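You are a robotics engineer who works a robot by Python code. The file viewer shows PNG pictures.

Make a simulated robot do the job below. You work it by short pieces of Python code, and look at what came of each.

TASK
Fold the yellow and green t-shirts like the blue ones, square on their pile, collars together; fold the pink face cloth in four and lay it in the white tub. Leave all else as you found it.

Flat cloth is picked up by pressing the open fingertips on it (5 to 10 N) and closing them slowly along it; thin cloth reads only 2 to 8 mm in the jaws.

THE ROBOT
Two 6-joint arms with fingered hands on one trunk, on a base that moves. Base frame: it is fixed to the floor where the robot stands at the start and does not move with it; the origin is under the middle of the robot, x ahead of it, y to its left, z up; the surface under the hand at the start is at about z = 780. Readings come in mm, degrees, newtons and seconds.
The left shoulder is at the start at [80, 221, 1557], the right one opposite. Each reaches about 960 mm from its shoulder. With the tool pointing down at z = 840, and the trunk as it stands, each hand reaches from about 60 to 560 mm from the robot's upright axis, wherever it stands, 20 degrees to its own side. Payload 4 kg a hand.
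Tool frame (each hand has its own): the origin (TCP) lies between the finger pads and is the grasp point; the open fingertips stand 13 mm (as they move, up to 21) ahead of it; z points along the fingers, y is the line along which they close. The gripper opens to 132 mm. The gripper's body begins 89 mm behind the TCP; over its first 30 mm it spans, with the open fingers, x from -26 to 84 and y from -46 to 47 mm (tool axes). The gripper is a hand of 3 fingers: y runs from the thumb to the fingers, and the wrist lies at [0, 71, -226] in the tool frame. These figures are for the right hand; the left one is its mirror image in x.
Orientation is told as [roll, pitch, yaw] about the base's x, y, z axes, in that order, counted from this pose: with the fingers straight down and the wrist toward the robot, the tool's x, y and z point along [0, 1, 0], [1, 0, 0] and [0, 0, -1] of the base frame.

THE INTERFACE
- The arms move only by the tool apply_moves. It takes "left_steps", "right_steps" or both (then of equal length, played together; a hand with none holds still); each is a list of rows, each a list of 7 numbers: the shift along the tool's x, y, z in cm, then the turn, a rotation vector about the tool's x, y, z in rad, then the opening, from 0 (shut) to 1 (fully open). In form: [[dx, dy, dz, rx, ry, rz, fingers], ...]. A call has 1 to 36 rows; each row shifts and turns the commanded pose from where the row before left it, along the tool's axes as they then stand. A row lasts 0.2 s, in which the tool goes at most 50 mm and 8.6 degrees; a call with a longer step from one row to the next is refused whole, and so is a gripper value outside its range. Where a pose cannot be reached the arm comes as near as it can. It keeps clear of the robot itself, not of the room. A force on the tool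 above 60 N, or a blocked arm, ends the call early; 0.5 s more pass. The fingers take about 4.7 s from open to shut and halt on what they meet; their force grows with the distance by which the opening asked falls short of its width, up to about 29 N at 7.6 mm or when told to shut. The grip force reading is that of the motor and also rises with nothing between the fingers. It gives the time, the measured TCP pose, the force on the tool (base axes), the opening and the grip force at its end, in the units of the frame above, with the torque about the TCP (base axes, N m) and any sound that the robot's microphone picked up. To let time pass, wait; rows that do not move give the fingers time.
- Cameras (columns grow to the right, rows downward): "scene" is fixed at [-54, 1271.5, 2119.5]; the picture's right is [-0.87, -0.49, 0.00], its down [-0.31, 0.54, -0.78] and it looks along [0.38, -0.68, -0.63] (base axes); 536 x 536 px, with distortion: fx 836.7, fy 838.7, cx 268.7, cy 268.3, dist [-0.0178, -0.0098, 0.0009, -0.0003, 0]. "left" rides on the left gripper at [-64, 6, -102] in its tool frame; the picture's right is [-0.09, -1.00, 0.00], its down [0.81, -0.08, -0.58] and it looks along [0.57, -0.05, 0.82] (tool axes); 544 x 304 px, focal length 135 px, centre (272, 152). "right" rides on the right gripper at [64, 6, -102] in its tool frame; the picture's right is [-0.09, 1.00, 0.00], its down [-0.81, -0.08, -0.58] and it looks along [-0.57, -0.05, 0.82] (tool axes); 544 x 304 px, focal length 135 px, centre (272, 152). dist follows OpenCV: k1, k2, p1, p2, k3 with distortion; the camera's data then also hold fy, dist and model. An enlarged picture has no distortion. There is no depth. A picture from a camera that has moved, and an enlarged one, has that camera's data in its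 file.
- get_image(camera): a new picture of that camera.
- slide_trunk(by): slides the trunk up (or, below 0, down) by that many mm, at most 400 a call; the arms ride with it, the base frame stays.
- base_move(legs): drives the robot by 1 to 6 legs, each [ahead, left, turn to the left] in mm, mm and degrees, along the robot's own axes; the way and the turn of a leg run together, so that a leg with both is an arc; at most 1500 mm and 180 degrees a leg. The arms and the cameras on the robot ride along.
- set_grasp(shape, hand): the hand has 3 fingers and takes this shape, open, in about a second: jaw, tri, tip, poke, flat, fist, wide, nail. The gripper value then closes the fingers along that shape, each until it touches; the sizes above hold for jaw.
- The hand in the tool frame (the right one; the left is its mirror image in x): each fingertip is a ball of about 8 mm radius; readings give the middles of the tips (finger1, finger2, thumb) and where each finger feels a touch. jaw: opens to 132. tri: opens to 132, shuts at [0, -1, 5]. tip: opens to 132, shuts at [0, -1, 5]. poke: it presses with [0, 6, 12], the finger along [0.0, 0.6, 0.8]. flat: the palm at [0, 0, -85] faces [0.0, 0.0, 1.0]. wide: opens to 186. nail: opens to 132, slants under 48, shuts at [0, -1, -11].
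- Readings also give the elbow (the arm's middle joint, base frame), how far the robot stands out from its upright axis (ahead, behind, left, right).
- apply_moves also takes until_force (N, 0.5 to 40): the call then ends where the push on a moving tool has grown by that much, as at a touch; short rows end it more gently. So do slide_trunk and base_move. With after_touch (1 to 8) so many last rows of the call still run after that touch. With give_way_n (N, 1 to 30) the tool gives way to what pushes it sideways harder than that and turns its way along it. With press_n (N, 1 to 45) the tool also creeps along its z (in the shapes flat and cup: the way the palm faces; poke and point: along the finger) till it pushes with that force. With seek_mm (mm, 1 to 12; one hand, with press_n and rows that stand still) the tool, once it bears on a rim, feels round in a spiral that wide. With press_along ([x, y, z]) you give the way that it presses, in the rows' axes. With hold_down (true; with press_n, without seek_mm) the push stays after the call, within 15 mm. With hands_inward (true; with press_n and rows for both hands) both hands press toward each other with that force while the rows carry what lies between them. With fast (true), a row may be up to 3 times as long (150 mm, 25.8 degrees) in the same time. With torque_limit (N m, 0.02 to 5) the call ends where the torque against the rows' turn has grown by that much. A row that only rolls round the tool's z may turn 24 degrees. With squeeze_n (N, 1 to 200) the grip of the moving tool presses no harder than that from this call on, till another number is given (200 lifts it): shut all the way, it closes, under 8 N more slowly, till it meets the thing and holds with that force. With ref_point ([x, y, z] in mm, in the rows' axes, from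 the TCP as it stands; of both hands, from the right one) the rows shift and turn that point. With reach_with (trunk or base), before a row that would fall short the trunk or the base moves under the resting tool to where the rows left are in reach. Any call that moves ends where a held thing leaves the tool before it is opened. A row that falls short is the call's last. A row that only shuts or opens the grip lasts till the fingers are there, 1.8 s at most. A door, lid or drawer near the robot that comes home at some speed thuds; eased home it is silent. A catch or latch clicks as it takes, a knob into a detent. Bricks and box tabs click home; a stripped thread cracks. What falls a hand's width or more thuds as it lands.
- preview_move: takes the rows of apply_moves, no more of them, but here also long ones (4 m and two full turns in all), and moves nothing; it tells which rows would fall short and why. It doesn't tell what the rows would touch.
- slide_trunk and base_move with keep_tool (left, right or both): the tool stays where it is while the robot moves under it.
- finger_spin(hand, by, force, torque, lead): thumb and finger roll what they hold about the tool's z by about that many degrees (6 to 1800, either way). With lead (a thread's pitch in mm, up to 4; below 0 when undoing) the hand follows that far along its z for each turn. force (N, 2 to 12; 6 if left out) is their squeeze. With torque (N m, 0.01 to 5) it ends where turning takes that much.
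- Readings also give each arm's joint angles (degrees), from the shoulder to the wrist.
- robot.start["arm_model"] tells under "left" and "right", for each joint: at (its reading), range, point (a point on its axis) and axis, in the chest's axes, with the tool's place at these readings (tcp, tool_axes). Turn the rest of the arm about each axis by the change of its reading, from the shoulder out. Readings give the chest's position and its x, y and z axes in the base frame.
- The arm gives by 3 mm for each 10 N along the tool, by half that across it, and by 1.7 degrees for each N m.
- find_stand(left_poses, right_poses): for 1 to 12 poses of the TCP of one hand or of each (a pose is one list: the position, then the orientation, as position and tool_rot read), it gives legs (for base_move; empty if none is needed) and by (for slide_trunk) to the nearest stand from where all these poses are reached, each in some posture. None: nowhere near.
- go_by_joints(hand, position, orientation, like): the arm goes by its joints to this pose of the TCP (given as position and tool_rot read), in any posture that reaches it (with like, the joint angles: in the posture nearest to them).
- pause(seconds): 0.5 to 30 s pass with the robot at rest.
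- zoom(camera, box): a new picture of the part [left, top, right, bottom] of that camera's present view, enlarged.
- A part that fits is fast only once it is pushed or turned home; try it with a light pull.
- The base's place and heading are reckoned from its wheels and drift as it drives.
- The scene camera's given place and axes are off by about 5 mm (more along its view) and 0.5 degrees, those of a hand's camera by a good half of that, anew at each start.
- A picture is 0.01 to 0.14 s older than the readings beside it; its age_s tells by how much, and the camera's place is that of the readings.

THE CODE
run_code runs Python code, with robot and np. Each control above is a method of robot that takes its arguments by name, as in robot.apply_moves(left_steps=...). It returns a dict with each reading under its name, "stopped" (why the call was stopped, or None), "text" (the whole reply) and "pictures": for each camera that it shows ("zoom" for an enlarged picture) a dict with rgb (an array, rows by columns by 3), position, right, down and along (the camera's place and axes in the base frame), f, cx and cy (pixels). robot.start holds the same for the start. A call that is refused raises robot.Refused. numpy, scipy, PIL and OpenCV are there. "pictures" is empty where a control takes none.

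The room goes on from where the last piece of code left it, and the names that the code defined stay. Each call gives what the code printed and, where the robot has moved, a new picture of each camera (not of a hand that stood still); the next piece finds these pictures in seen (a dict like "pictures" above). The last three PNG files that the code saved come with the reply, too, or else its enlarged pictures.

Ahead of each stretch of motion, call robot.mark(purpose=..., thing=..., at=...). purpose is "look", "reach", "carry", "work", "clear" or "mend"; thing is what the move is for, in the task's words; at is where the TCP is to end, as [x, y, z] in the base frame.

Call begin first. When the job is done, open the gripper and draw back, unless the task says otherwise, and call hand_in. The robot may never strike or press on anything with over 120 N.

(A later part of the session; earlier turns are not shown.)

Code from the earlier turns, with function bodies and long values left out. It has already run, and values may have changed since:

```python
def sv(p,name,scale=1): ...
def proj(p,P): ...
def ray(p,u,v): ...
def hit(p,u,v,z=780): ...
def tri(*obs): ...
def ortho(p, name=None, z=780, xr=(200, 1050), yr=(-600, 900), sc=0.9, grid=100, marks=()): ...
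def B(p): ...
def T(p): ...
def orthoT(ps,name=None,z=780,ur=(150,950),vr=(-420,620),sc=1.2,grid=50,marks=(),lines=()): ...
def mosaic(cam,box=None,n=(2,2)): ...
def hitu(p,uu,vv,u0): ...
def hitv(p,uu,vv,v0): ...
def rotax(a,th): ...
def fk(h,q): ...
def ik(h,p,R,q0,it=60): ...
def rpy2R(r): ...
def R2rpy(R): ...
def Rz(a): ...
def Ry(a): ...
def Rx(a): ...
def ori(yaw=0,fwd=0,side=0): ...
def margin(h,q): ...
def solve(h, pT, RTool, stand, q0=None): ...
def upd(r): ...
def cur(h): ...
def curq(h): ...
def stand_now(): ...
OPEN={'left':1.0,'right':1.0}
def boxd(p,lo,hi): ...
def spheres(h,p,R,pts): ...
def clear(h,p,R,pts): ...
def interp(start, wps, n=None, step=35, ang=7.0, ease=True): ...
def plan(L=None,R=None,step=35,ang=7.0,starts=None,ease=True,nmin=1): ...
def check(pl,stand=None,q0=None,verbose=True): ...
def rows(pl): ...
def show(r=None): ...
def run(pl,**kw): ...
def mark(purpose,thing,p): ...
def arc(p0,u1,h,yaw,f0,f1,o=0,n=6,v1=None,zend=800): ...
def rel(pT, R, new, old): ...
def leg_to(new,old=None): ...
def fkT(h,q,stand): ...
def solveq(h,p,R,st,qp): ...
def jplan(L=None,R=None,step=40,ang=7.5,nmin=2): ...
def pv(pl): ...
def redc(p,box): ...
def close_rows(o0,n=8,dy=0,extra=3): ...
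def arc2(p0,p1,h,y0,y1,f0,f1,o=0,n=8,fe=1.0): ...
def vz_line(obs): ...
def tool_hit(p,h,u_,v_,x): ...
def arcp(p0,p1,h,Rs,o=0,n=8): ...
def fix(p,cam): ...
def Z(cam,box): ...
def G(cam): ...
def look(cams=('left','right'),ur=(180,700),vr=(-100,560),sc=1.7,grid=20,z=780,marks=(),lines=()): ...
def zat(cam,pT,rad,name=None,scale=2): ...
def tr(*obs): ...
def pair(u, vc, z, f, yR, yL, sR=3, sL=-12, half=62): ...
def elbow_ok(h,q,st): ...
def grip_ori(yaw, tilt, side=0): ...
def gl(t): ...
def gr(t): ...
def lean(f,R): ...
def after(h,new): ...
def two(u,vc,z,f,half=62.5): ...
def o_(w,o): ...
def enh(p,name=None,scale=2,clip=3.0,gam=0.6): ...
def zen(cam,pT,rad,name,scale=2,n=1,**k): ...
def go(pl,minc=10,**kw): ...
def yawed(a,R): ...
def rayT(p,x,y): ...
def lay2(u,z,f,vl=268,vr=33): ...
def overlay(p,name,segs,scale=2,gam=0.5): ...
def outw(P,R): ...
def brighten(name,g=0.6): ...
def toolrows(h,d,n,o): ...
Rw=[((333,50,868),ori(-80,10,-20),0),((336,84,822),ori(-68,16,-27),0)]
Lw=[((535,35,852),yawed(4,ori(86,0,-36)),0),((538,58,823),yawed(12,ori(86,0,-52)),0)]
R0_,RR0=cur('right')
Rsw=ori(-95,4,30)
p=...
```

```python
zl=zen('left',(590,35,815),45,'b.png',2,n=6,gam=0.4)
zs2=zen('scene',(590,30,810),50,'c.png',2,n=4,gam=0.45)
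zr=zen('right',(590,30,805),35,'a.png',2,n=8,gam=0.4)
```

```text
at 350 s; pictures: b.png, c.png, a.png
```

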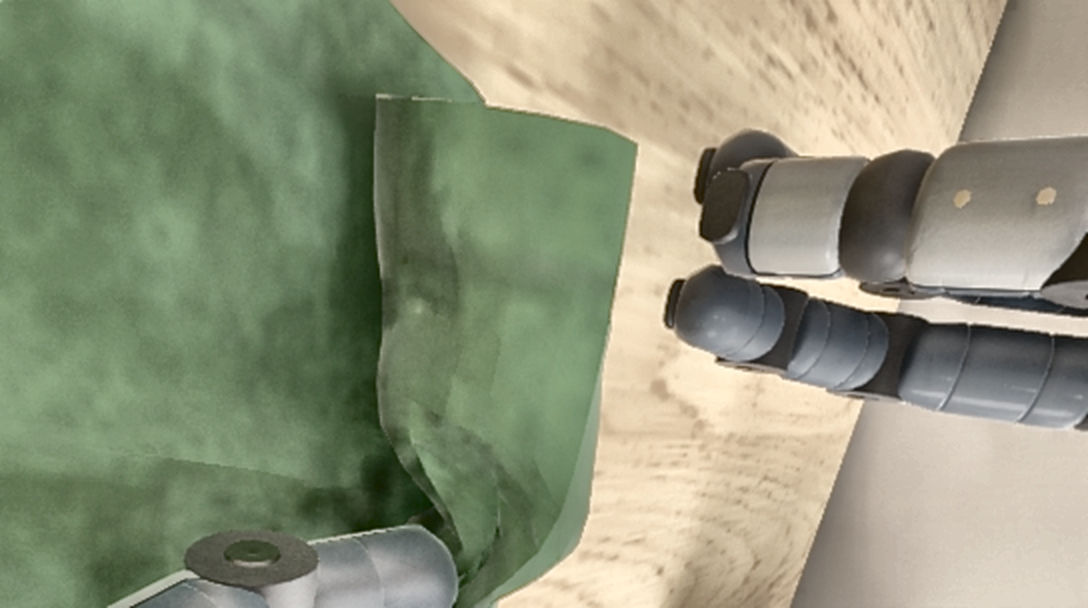

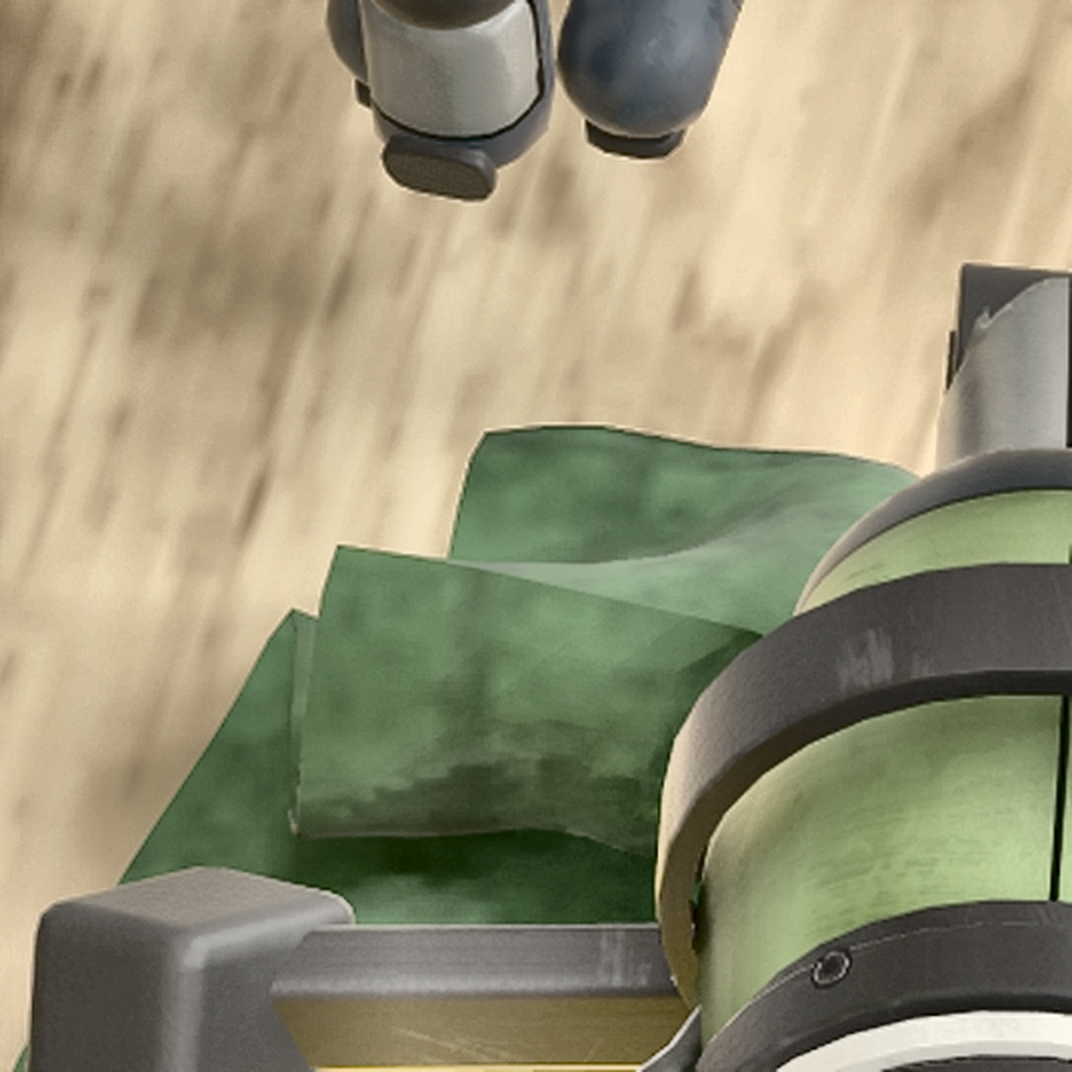

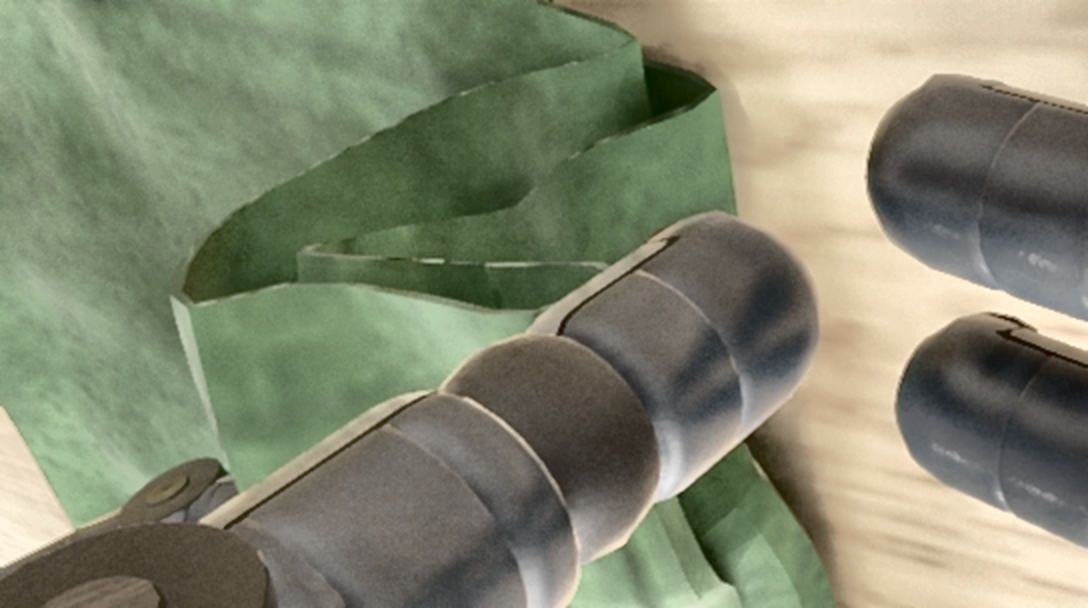

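```python
print('inner fold');tr((zr,175,298),(zl,378,96),(zs2,297,832))
print('tip');tr((zl,637,145),(zs2,337,547))
print('back main fold');tr((zr,640,42),(zs2,293,610))
print('front main fold');tr((zr,718,88),(zs2,485,433))
print('tip in right cam',proj(zr,B(tr((zl,637,145),(zs2,337,547))))*2)
print([np.round(hitu(zr,300/2,250/2,u)) for u in (590,595,600,605)],[np.round(hitu(zr,605/2,265/2,u)) for u in (590,595,600,605)])
```

```text
inner fold
[600.  78. 820.] [6.2 4.7 1.6]
tip
[604.  58. 835.] [1.5 1.5]
back main fold
[615.  22. 787.] [0.4 0.4]
front main fold
[607.   5. 794.] [6.3 6.3]
[604.  58. 835.] [1.5 1.5]
tip in right cam [132.62414135 313.32752416]
[array([590.,  76., 802.]), array([595.,  66., 808.]), array([600.,  56., 815.]), array([605.,  46., 821.])] [array([590.,  29., 795.]), array([595.,  22., 802.]), array([600.,  15., 809.]), array([605.,   8., 815.])]
at 350 s; pictures: none, as the robot has not moved
```

```python
p=plan(L=[((536,40,845),yawed(6,ori(86,4,-44)),0),((533,22,858),yawed(2,ori(86,10,-36)),0)],R=[((604,-55,828),ori(-95,0,40),0.15),((600,-80,835),ori(-95,0,50),0.3)],step=20)
go(p);show()
zr=zen('right',(590,-5,830),60,'a.png',2,n=6,gam=0.4)
zl=zen('left',(590,0,835),60,'b.png',2,n=4,gam=0.4)
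zs2=zen('scene',(585,0,835),70,'c.png',2,n=2,gam=0.45)
```

```text
left {'n': 4, 'err': np.float64(0.1), 'margin': 41, 'jump': 9, 'clear': (51, 'table', 0), 'q': array([-20.,   6.,  72.,  81., -61.,  73.])}
right {'n': 4, 'err': np.float64(40.2), 'margin': 0, 'jump': 31, 'clear': (51, 'wallR', 4), 'q': array([  23.,   42.,    2.,   75., -104.,   46.])}
arm-arm 123
['right hand would fall short: row 3, 4 (row 3: the arm is stretched; short by 18.0 mm and 7.0 degrees; the last pose is in reach with the trunk moved by -150.0 mm; with reach_with the robot looks for a place from which the rows are in reach)']
Traceback (most recent call last):
  File "code173", line 2, in <module>
    go(p);show()
    ~~^^^
  File "code86", line 6, in go
    if not pv(pl): raise Exception('falls short')
                   ^^^^^^^^^^^^^^^^^^^^^^^^^^^^^^
Exception: falls short
at 350 s; pictures: scene
```

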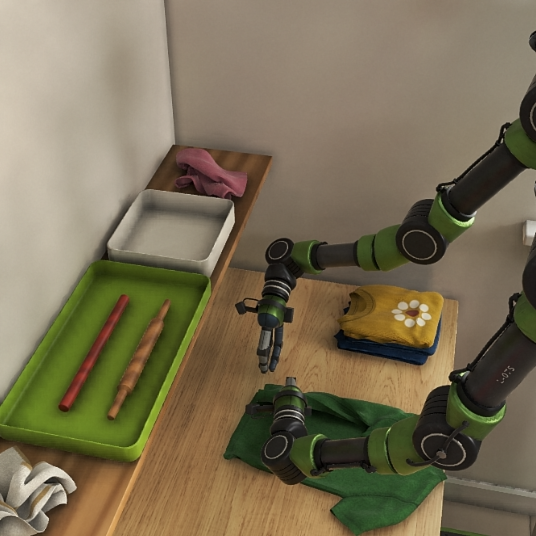

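```python
Rp=yawed(-22,ori(-92,0,48))
p=plan(L=[((536,40,845),yawed(6,ori(86,4,-44)),0),((533,22,858),yawed(2,ori(86,10,-36)),0)],R=[((595,-52,828),yawed(-11,ori(-93,0,39)),0.15),((580,-72,836),Rp,0.3)],step=20)
go(p);show()
zr=zen('right',(590,-5,830),60,'a.png',2,n=6,gam=0.4)
zl=zen('left',(590,0,835),60,'b.png',2,n=4,gam=0.4)
zs2=zen('scene',(585,0,835),70,'c.png',2,n=2,gam=0.45)
```

```text
left {'n': 5, 'err': np.float64(0.1), 'margin': 41, 'jump': 8, 'clear': (51, 'table', 0), 'q': array([-20.,   6.,  72.,  81., -61.,  73.])}
right {'n': 5, 'err': np.float64(0.2), 'margin': 25, 'jump': 5, 'clear': (15, 'pile', 5), 'q': array([ 24.,  15.,  49.,  88., -90.,  65.])}
arm-arm 121
['every row is in reach']
left [532.9  22.1 858.7] z [ 0.19 -0.58 -0.79] y [ 0.04  0.81 -0.58] F [0.5, 0.4, 1.1] gap 9.0 gf 29.2 q [-20.   5.  73.  81. -61.  73.]
right [579.8 -70.9 835.5] z [ 0.28  0.69 -0.67] y [-0.28 -0.61 -0.74] F [0.5, -0.4, -1.1] gap 38.1 gf 0.1 q [ 24.  14.  51.  88. -90.  66.]
stand [3.3900e+01 1.2380e+02 1.0000e-01 1.4745e+03] t 353.0 stopped None
at 353 s; pictures: scene, right, left, a.png, b.png, c.png
```

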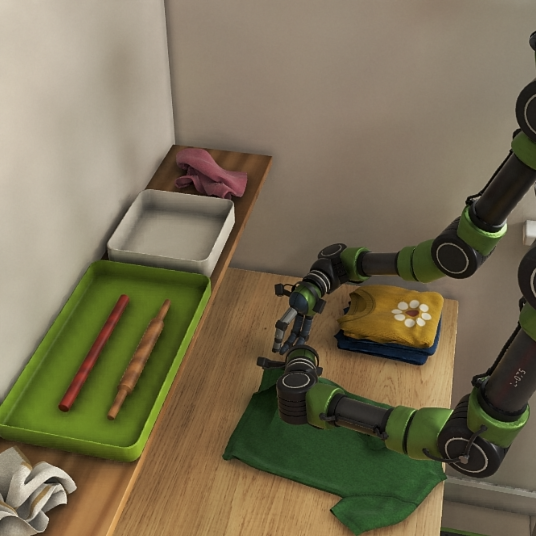

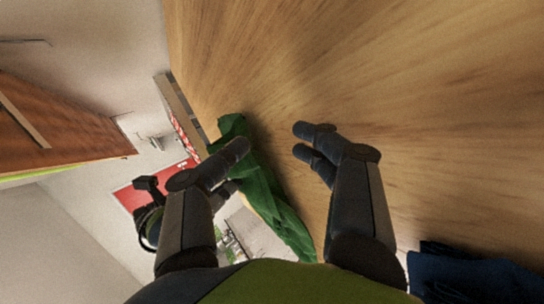

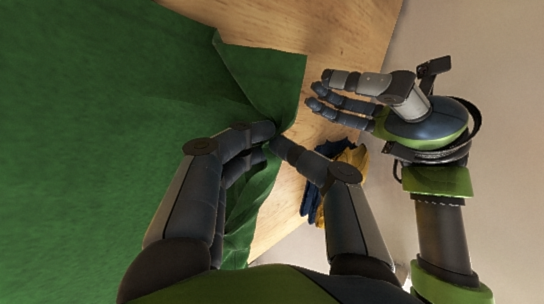

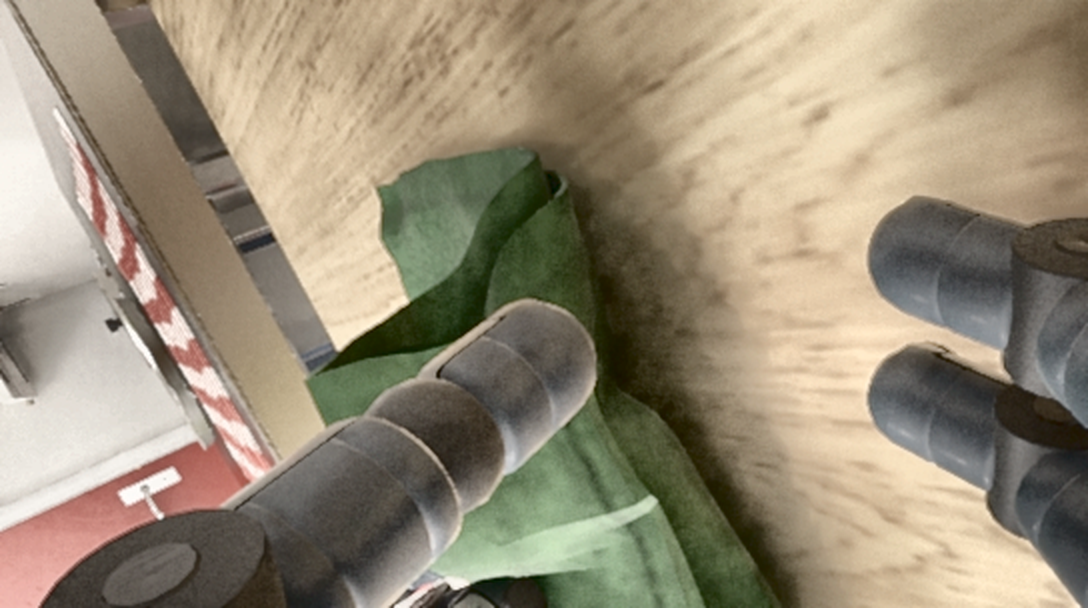

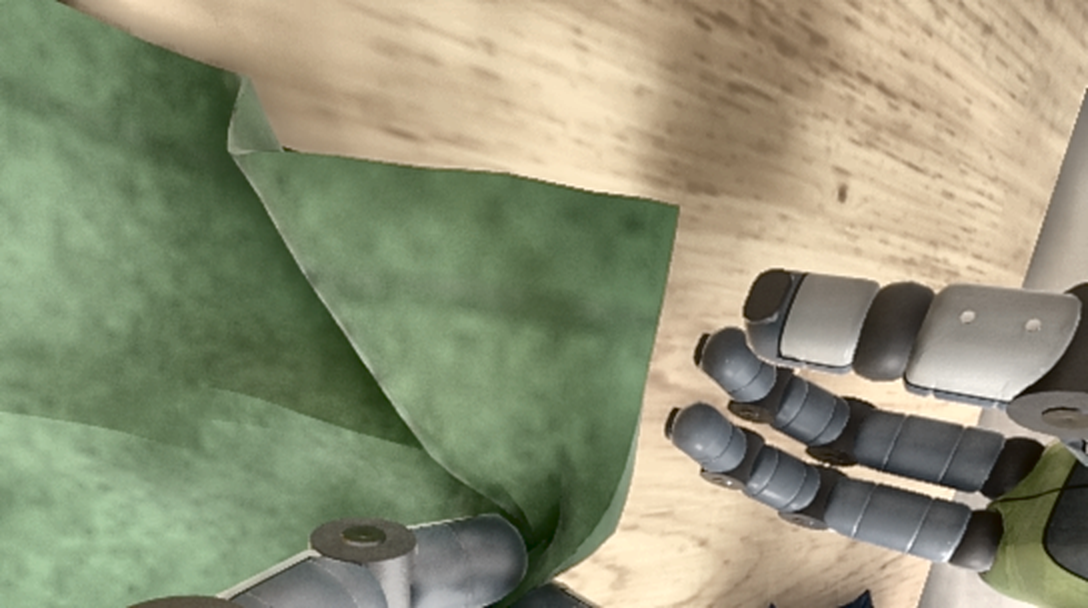

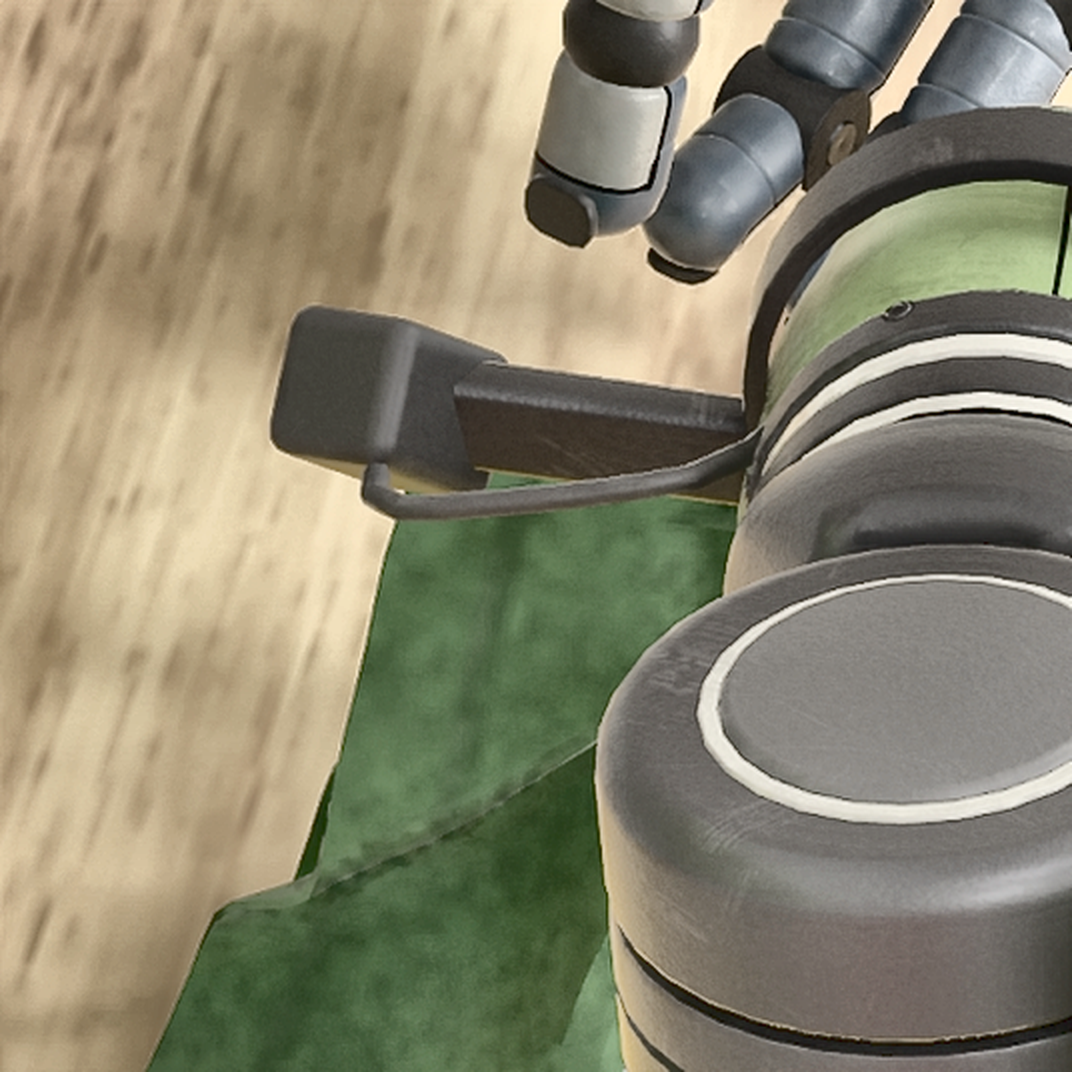

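```python
tr((zl,678,205),(zr,305,378))
for (x,y) in [(655,500),(600,390),(440,572),(565,185),(535,155)]:
    print((x,y),[np.round(hitu(zr,x/2,y/2,u)) for u in (560,575,590,605)])
zr2=zen('right',(575,0,820),32,'a.png',2,n=8,gam=0.4)
zl2=zen('left',(560,10,840),40,'b.png',2,n=4,gam=0.4)
```

```text
[598.   9. 874.] [1.7 1.7]
(655, 500) [array([560., -46., 844.]), array([575., -84., 861.]), array([ 590., -122.,  877.]), array([ 605., -160.,  894.])]
(600, 390) [array([560.,  42., 807.]), array([575., -23., 835.]), array([590., -89., 863.]), array([ 605., -154.,  891.])]
(440, 572) [array([560., -19., 874.]), array([575., -65., 881.]), array([ 590., -112.,  888.]), array([ 605., -158.,  896.])]
(565, 185) [array([  560., -3979.,  2800.]), array([  575., -2802.,  2212.]), array([  590., -1625.,  1624.]), array([ 605., -448., 1036.])]
(535, 155) [array([  560., -1021.,  1306.]), array([ 575., -758., 1180.]), array([ 590., -495., 1053.]), array([ 605., -232.,  927.])]
at 353 s; pictures: a.png, b.png
```

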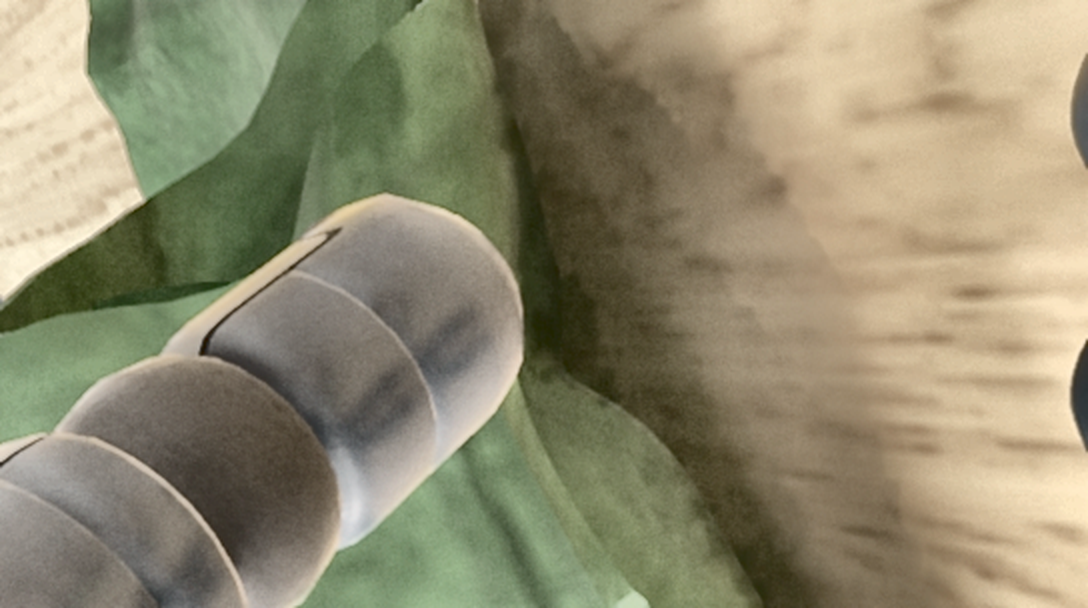

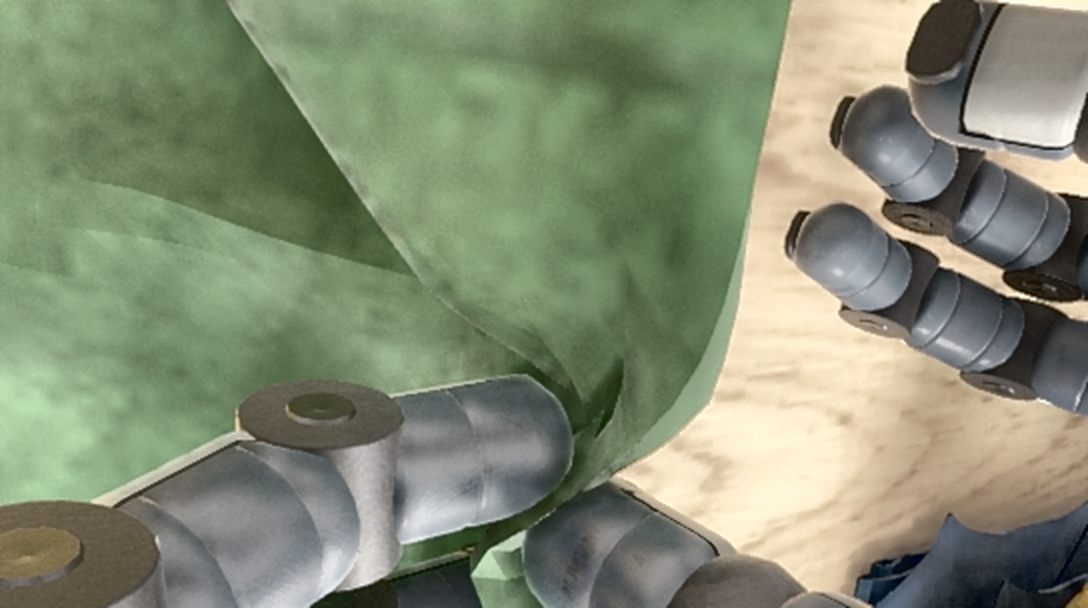

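```python
Rp2=yawed(-15,ori(-92,0,38))
Lw=[((534,28,856),yawed(3,ori(86,8,-38)),0),((536,45,846),yawed(6,ori(86,4,-45)),0),((538,62,822),yawed(12,ori(86,0,-52)),0)]
Rw=[((588,-12,862),Rp,0.05),((594,45,850),Rp2,0.05),((596,82,818),yawed(-12,ori(-92,0,32)),0.05)]
p=plan(L=Lw,R=Rw,step=20)
rs=check(p)
import itertools
def mind(p):
    out=[]
    for i in range(len(p['left'][0])):
        pts=[]
        for h,sx in (('left',-1),('right',1)):
            P,R=p[h][0][i],p[h][1][i];o=p[h][2][i]*66
            loc=np.array([[0,-9-o,4],[0,-25-o,-14],[0,-42-o*.6,-35],[0,-38-o*.3,-65],[12,8+o,5],[-12,8+o,5],[12,25+o,-14],[-12,25+o,-14],[12,42+o*.6,-35],[-12,42+o*.6,-35],[64*sx,6,-102],[78*sx,6,-112],[0,0,-110]])
            rad=np.array([9,10,12,11,9,9,10,10,12,12,16,16,46]);pts.append((P+loc@R.T,rad))
        out.append((np.linalg.norm(pts[0][0][:,None]-pts[1][0][None],axis=-1)-pts[0][1][:,None]-pts[1][1][None]).min())
    return np.round(out)
print(mind(p))
```

```text
left {'n': 10, 'err': np.float64(0.1), 'margin': 40, 'jump': 6, 'clear': (51, 'table', 10), 'q': array([-10.,  12.,  46., 102., -75.,  53.])}
right {'n': 10, 'err': np.float64(0.1), 'margin': 25, 'jump': 5, 'clear': (15, 'pile', 0), 'q': array([ -0.,  15.,  55.,  77., -71.,  76.])}
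arm-arm 28
[67. 62. 54. 43. 32. 23. 17. 15. 14. 11. 10.]
at 353 s; pictures: none, as the robot has not moved
```

```python
Lw=[((532,28,856),yawed(3,ori(86,8,-38)),0),((533,45,846),yawed(6,ori(86,4,-45)),0),((534,62,822),yawed(12,ori(86,0,-52)),0)]
Rw=[((590,-12,862),Rp,0.05),((596,42,850),Rp2,0.05),((598,76,818),yawed(-12,ori(-92,0,32)),0.05)]
p=plan(L=Lw,R=Rw,step=18);print(mind(p))
mark('mend','green t-shirt',(598,76,818))
go(p);show()
zr=zen('right',(575,45,805),70,'a.png',2,n=4,gam=0.4)
zl=zen('left',(580,50,810),70,'b.png',2,n=4,gam=0.4)
zs2=zen('scene',(570,40,810),90,'c.png',2,n=2,gam=0.45)
```

```text
[67. 63. 57. 49. 39. 31. 25. 21. 20. 20. 19. 18.]
left {'n': 11, 'err': np.float64(0.1), 'margin': 40, 'jump': 6, 'clear': (51, 'table', 11), 'q': array([-10.,  12.,  47., 102., -75.,  54.])}
right {'n': 11, 'err': np.float64(0.1), 'margin': 25, 'jump': 4, 'clear': (15, 'pile', 0), 'q': array([  0.,  15.,  55.,  77., -72.,  76.])}
arm-arm 37
['every row is in reach']
left [533.7  62.3 822.4] z [ 0.17 -0.77 -0.62] y [-0.06  0.62 -0.78] F [1.0, -0.3, 2.0] gap 9.0 gf 29.3 q [-10.  10.  50. 101. -74.  55.]
right [597.4  76.3 818.9] z [ 0.12  0.52 -0.85] y [-0.21 -0.82 -0.53] F [-0.3, -0.6, -0.6] gap 8.1 gf 0.0 q [  0.  14.  57.  77. -72.  76.]
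stand [3.3900e+01 1.2380e+02 1.0000e-01 1.4745e+03] t 355.8 stopped None
at 356 s; pictures: scene, right, left, a.png, b.png, c.png
```

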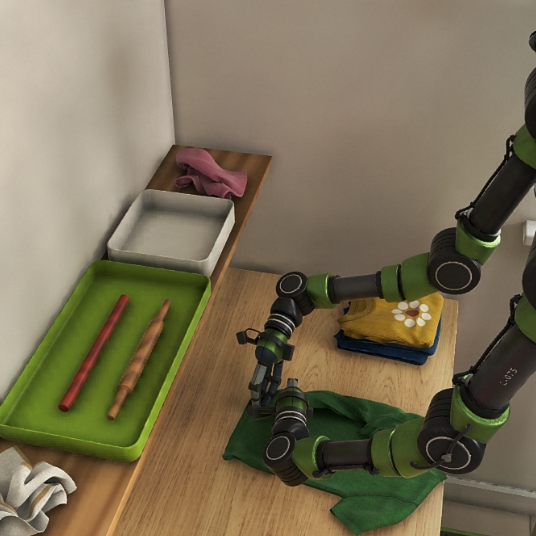

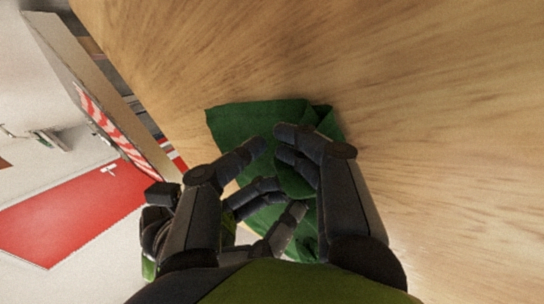

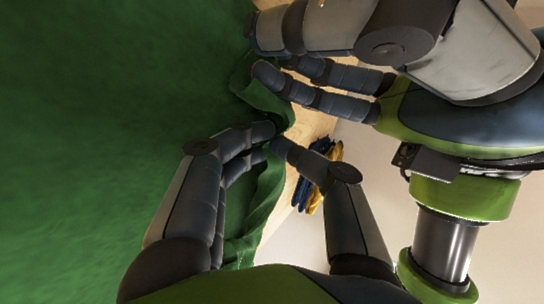

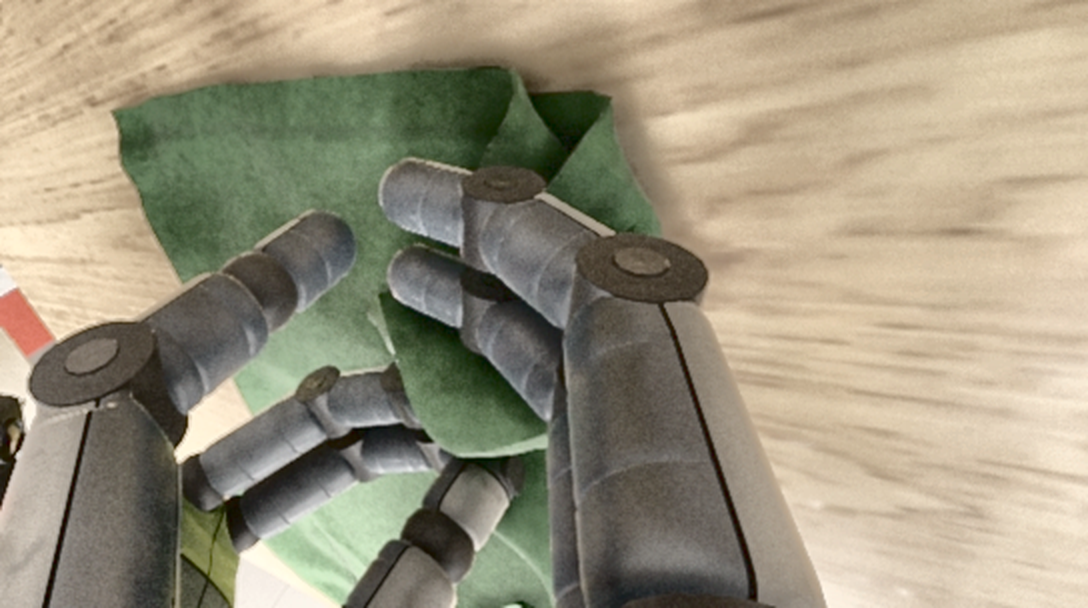

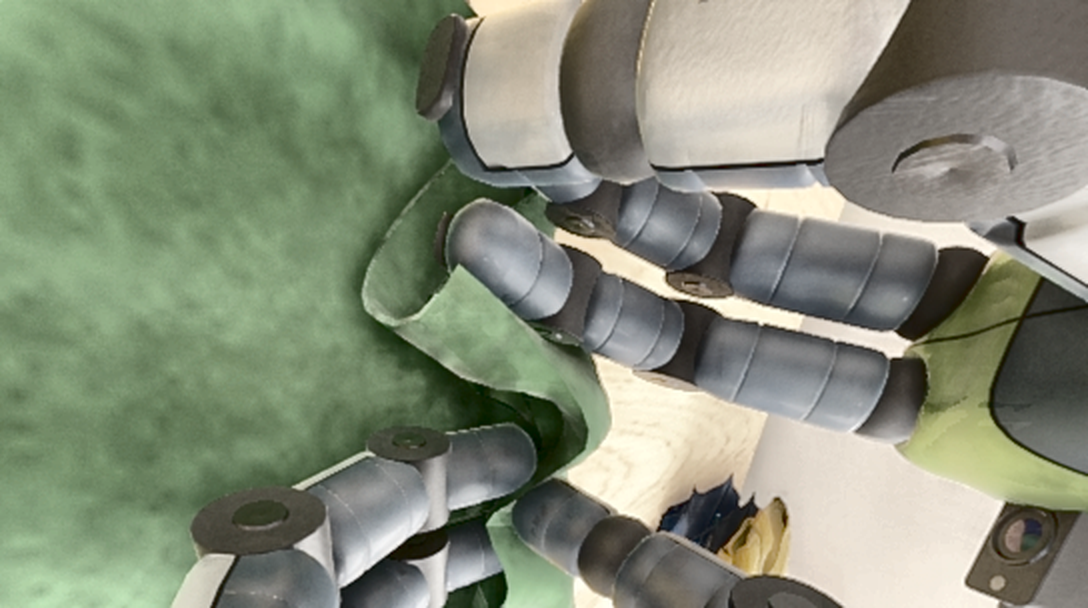

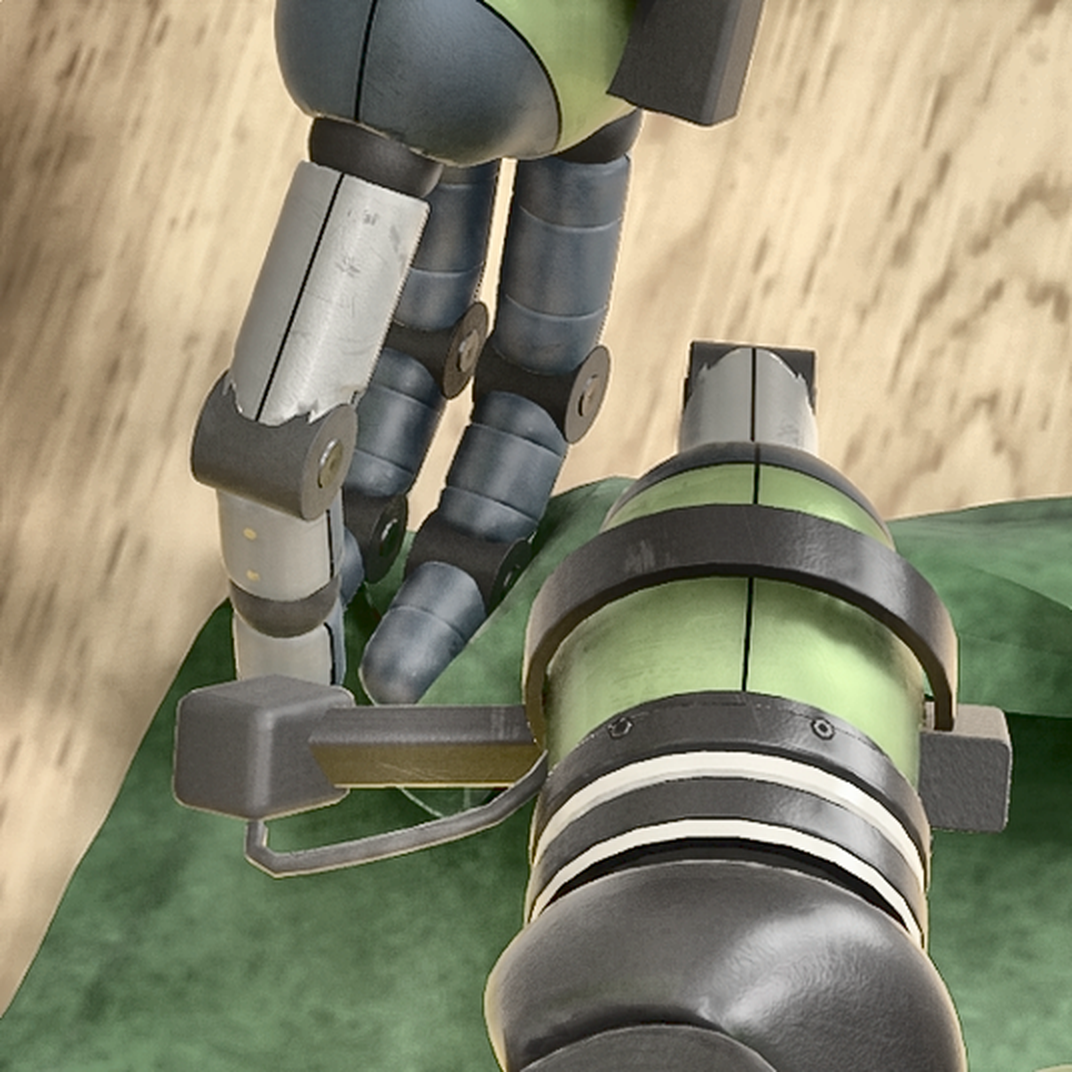

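```python
L0,RL0=cur('left');R0_,RR0=cur('right')
mark('clear','green t-shirt',L0-RL0[:,2]*50)
r=upd(robot.apply_moves(left_steps=[[0,-0.15,0,0,0,0,0.08],[0,-0.2,0,0,0,0,0.16],[0,-0.2,0,0,0,0,0.22],[0,0,0,0,0,0,0.24]]));OPEN['left']=0.24
L0,RL0=cur('left')
p=plan(L=[(L0-RL0[:,2]*45,RL0,0.24),((520,175,885),ori(86,8,-22),0.3)],R=[((600,66,845),yawed(-8,ori(-92,0,26)),0.05),((585,20,880),ori(-98,4,6),0.5)],step=25)
print(mind(p));go(p);show()
zr=zen('right',(575,45,800),70,'a.png',2,n=4,gam=0.4)
zl=zen('left',(570,50,805),70,'b.png',2,n=4,gam=0.4)
zs2=zen('scene',(520,50,810),130,'c.png',2,n=2,gam=0.45)
```

```text
[10. 19. 36. 49. 59. 63. 67. 73. 76.]
left {'n': 8, 'err': np.float64(0.1), 'margin': 31, 'jump': 8, 'clear': (55, 'table', 0), 'q': array([ -3.,   0.,  91.,  62., -84.,  84.])}
right {'n': 8, 'err': np.float64(0.1), 'margin': 33, 'jump': 5, 'clear': (43, 'shelf', 6), 'q': array([ -3.,  10.,  84.,  45., -82.,  98.])}
arm-arm 34
['every row is in reach']
left [520.8 175.9 885.9] z [ 0.14 -0.37 -0.92] y [ 0.07  0.93 -0.36] F [0.7, -0.3, 1.2] gap 37.5 gf 0.0 q [ -3.  -0.  92.  62. -84.  84.]
right [586.1  20.2 879.8] z [ 0.07  0.11 -0.99] y [-0.14 -0.98 -0.11] F [0.6, -0.5, -0.8] gap 65.7 gf 0.1 q [ -3.  10.  84.  45. -83.  98.]
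stand [3.3900e+01 1.2380e+02 1.0000e-01 1.4745e+03] t 359.4 stopped None
at 359 s; pictures: scene, right, left, a.png, b.png, c.png
```

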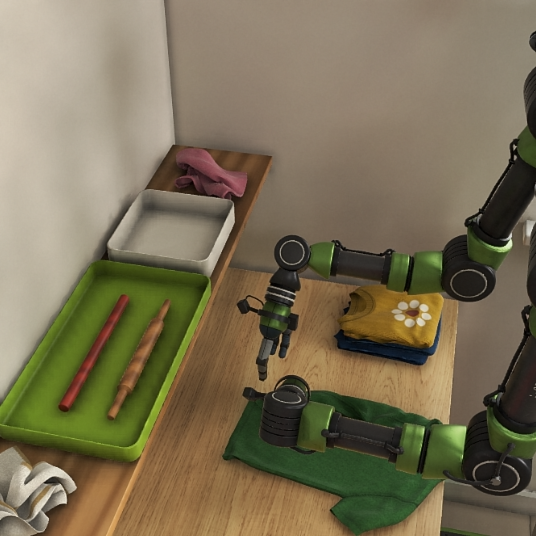

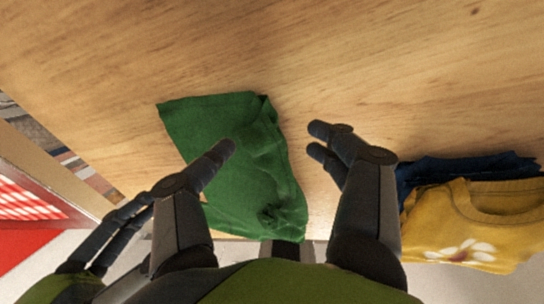

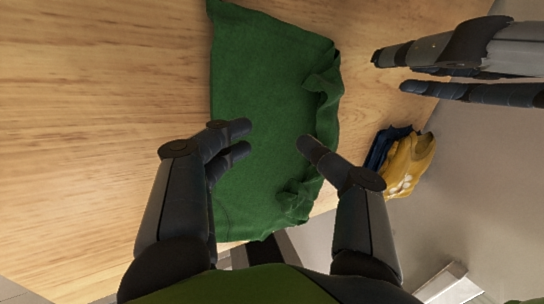

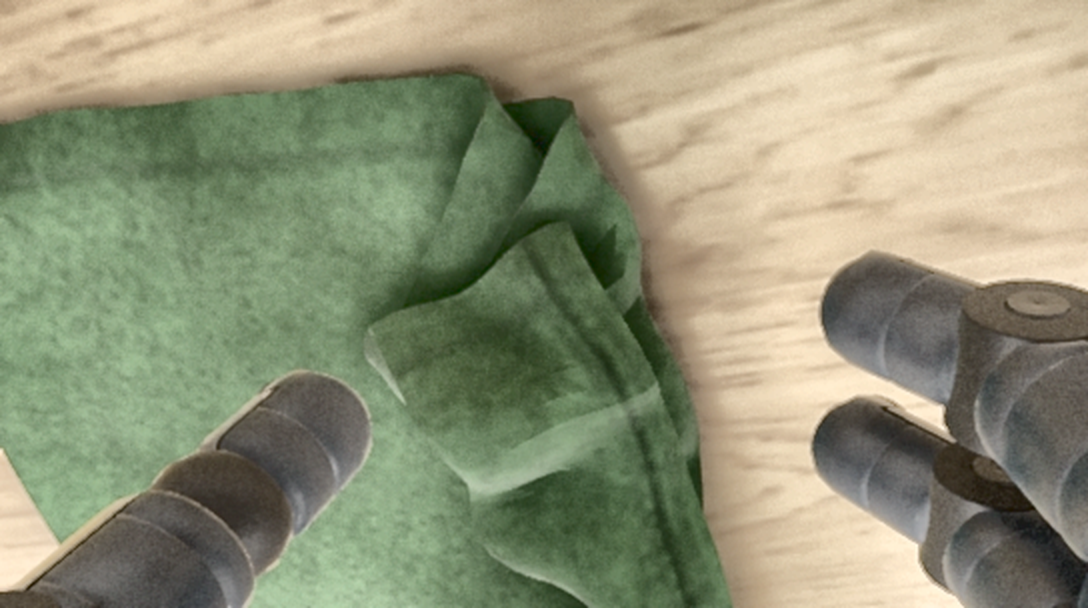

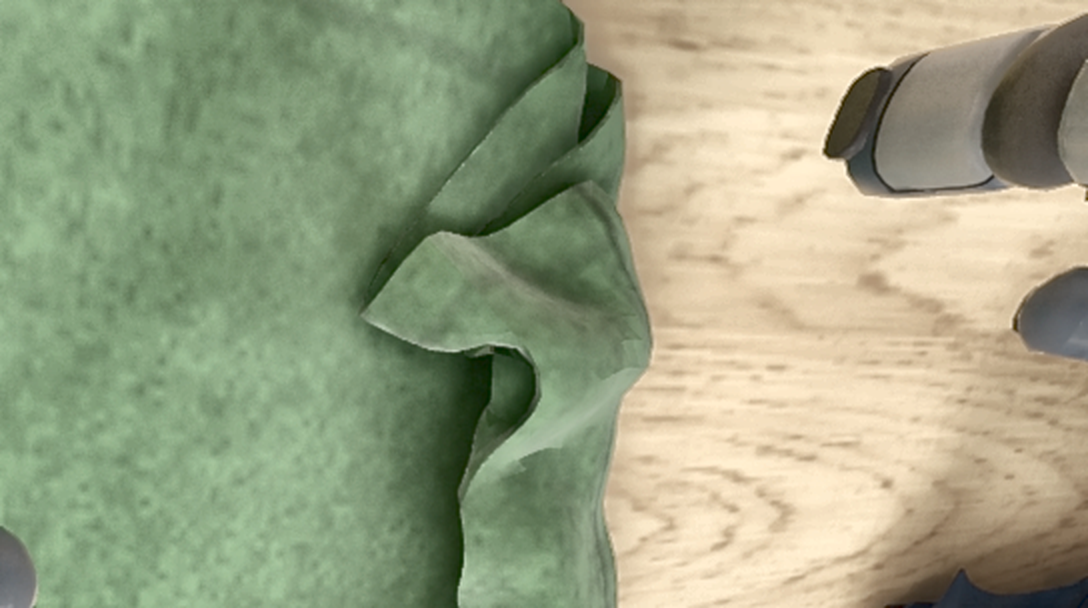

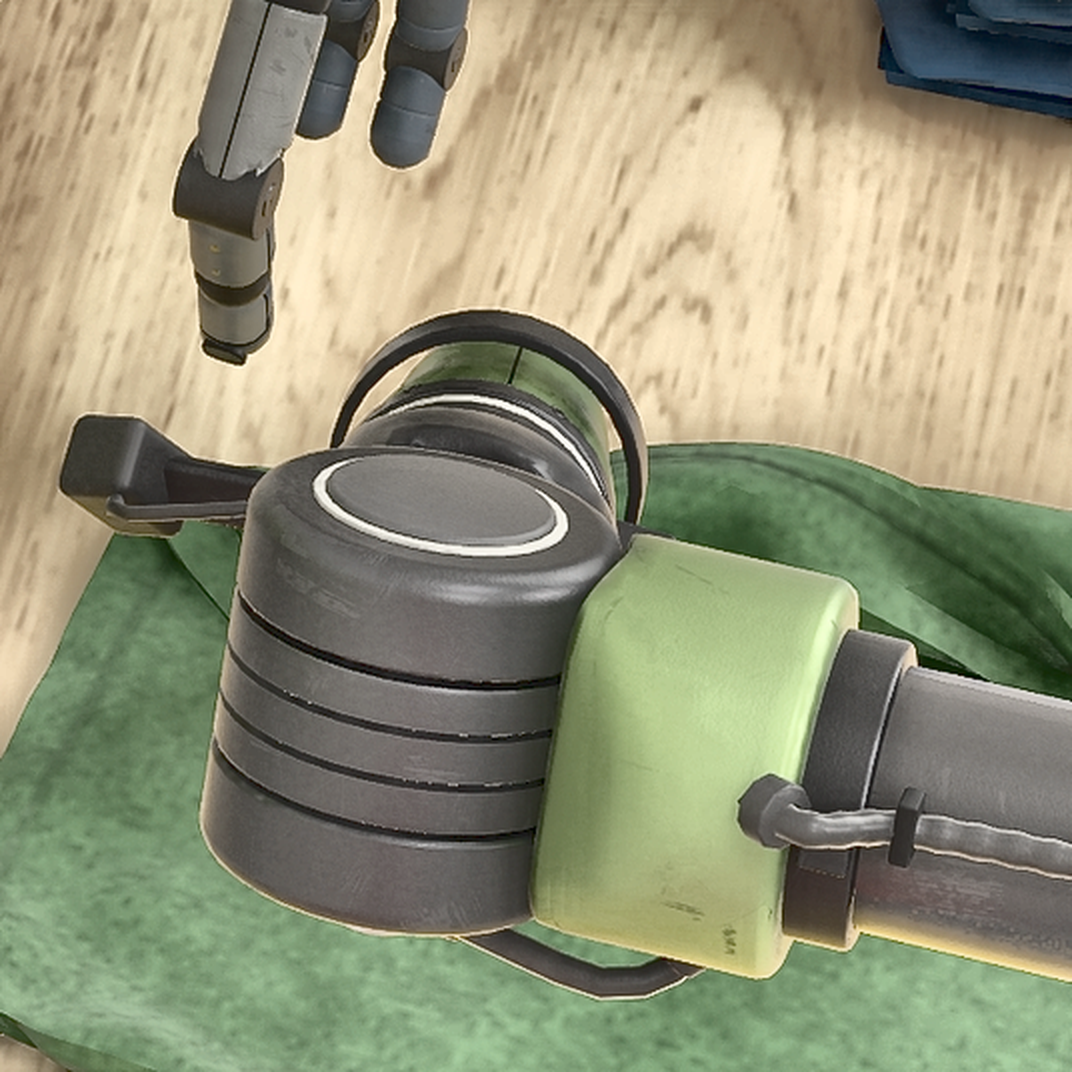

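```python
for nm,a,b in [('corner',(560,224),(588,182)),('ridge top',(370,328),(440,233)),('band out',(657,388),(645,368)),('band in',(475,495),(465,490)),('front main',(572,100),(620,80)),('back main',(490,90),(580,45)),('hem mid',(470,287),(480,237))]:
    print(nm,end=' ');tr((zr,*a),(zl,*b))
o=look(('left','right'),ur=(180,700),vr=(-120,380),sc=2.0,grid=20,z=795);brighten('a.png');brighten('b.png')
```

```text
corner [594.  38. 798.] [1.7 1.7]
ridge top [582.  85. 809.] [1.4 1.4]
band out [557.  22. 812.] [0.9 0.9]
band in [533.  72. 813.] [1.4 1.4]
front main [616.  30. 792.] [0.1 0.1]
back main [621.  46. 794.] [0.6 0.6]
hem mid [583.  64. 795.] [1.4 1.4]
at 359 s; pictures: a.png, b.png
```

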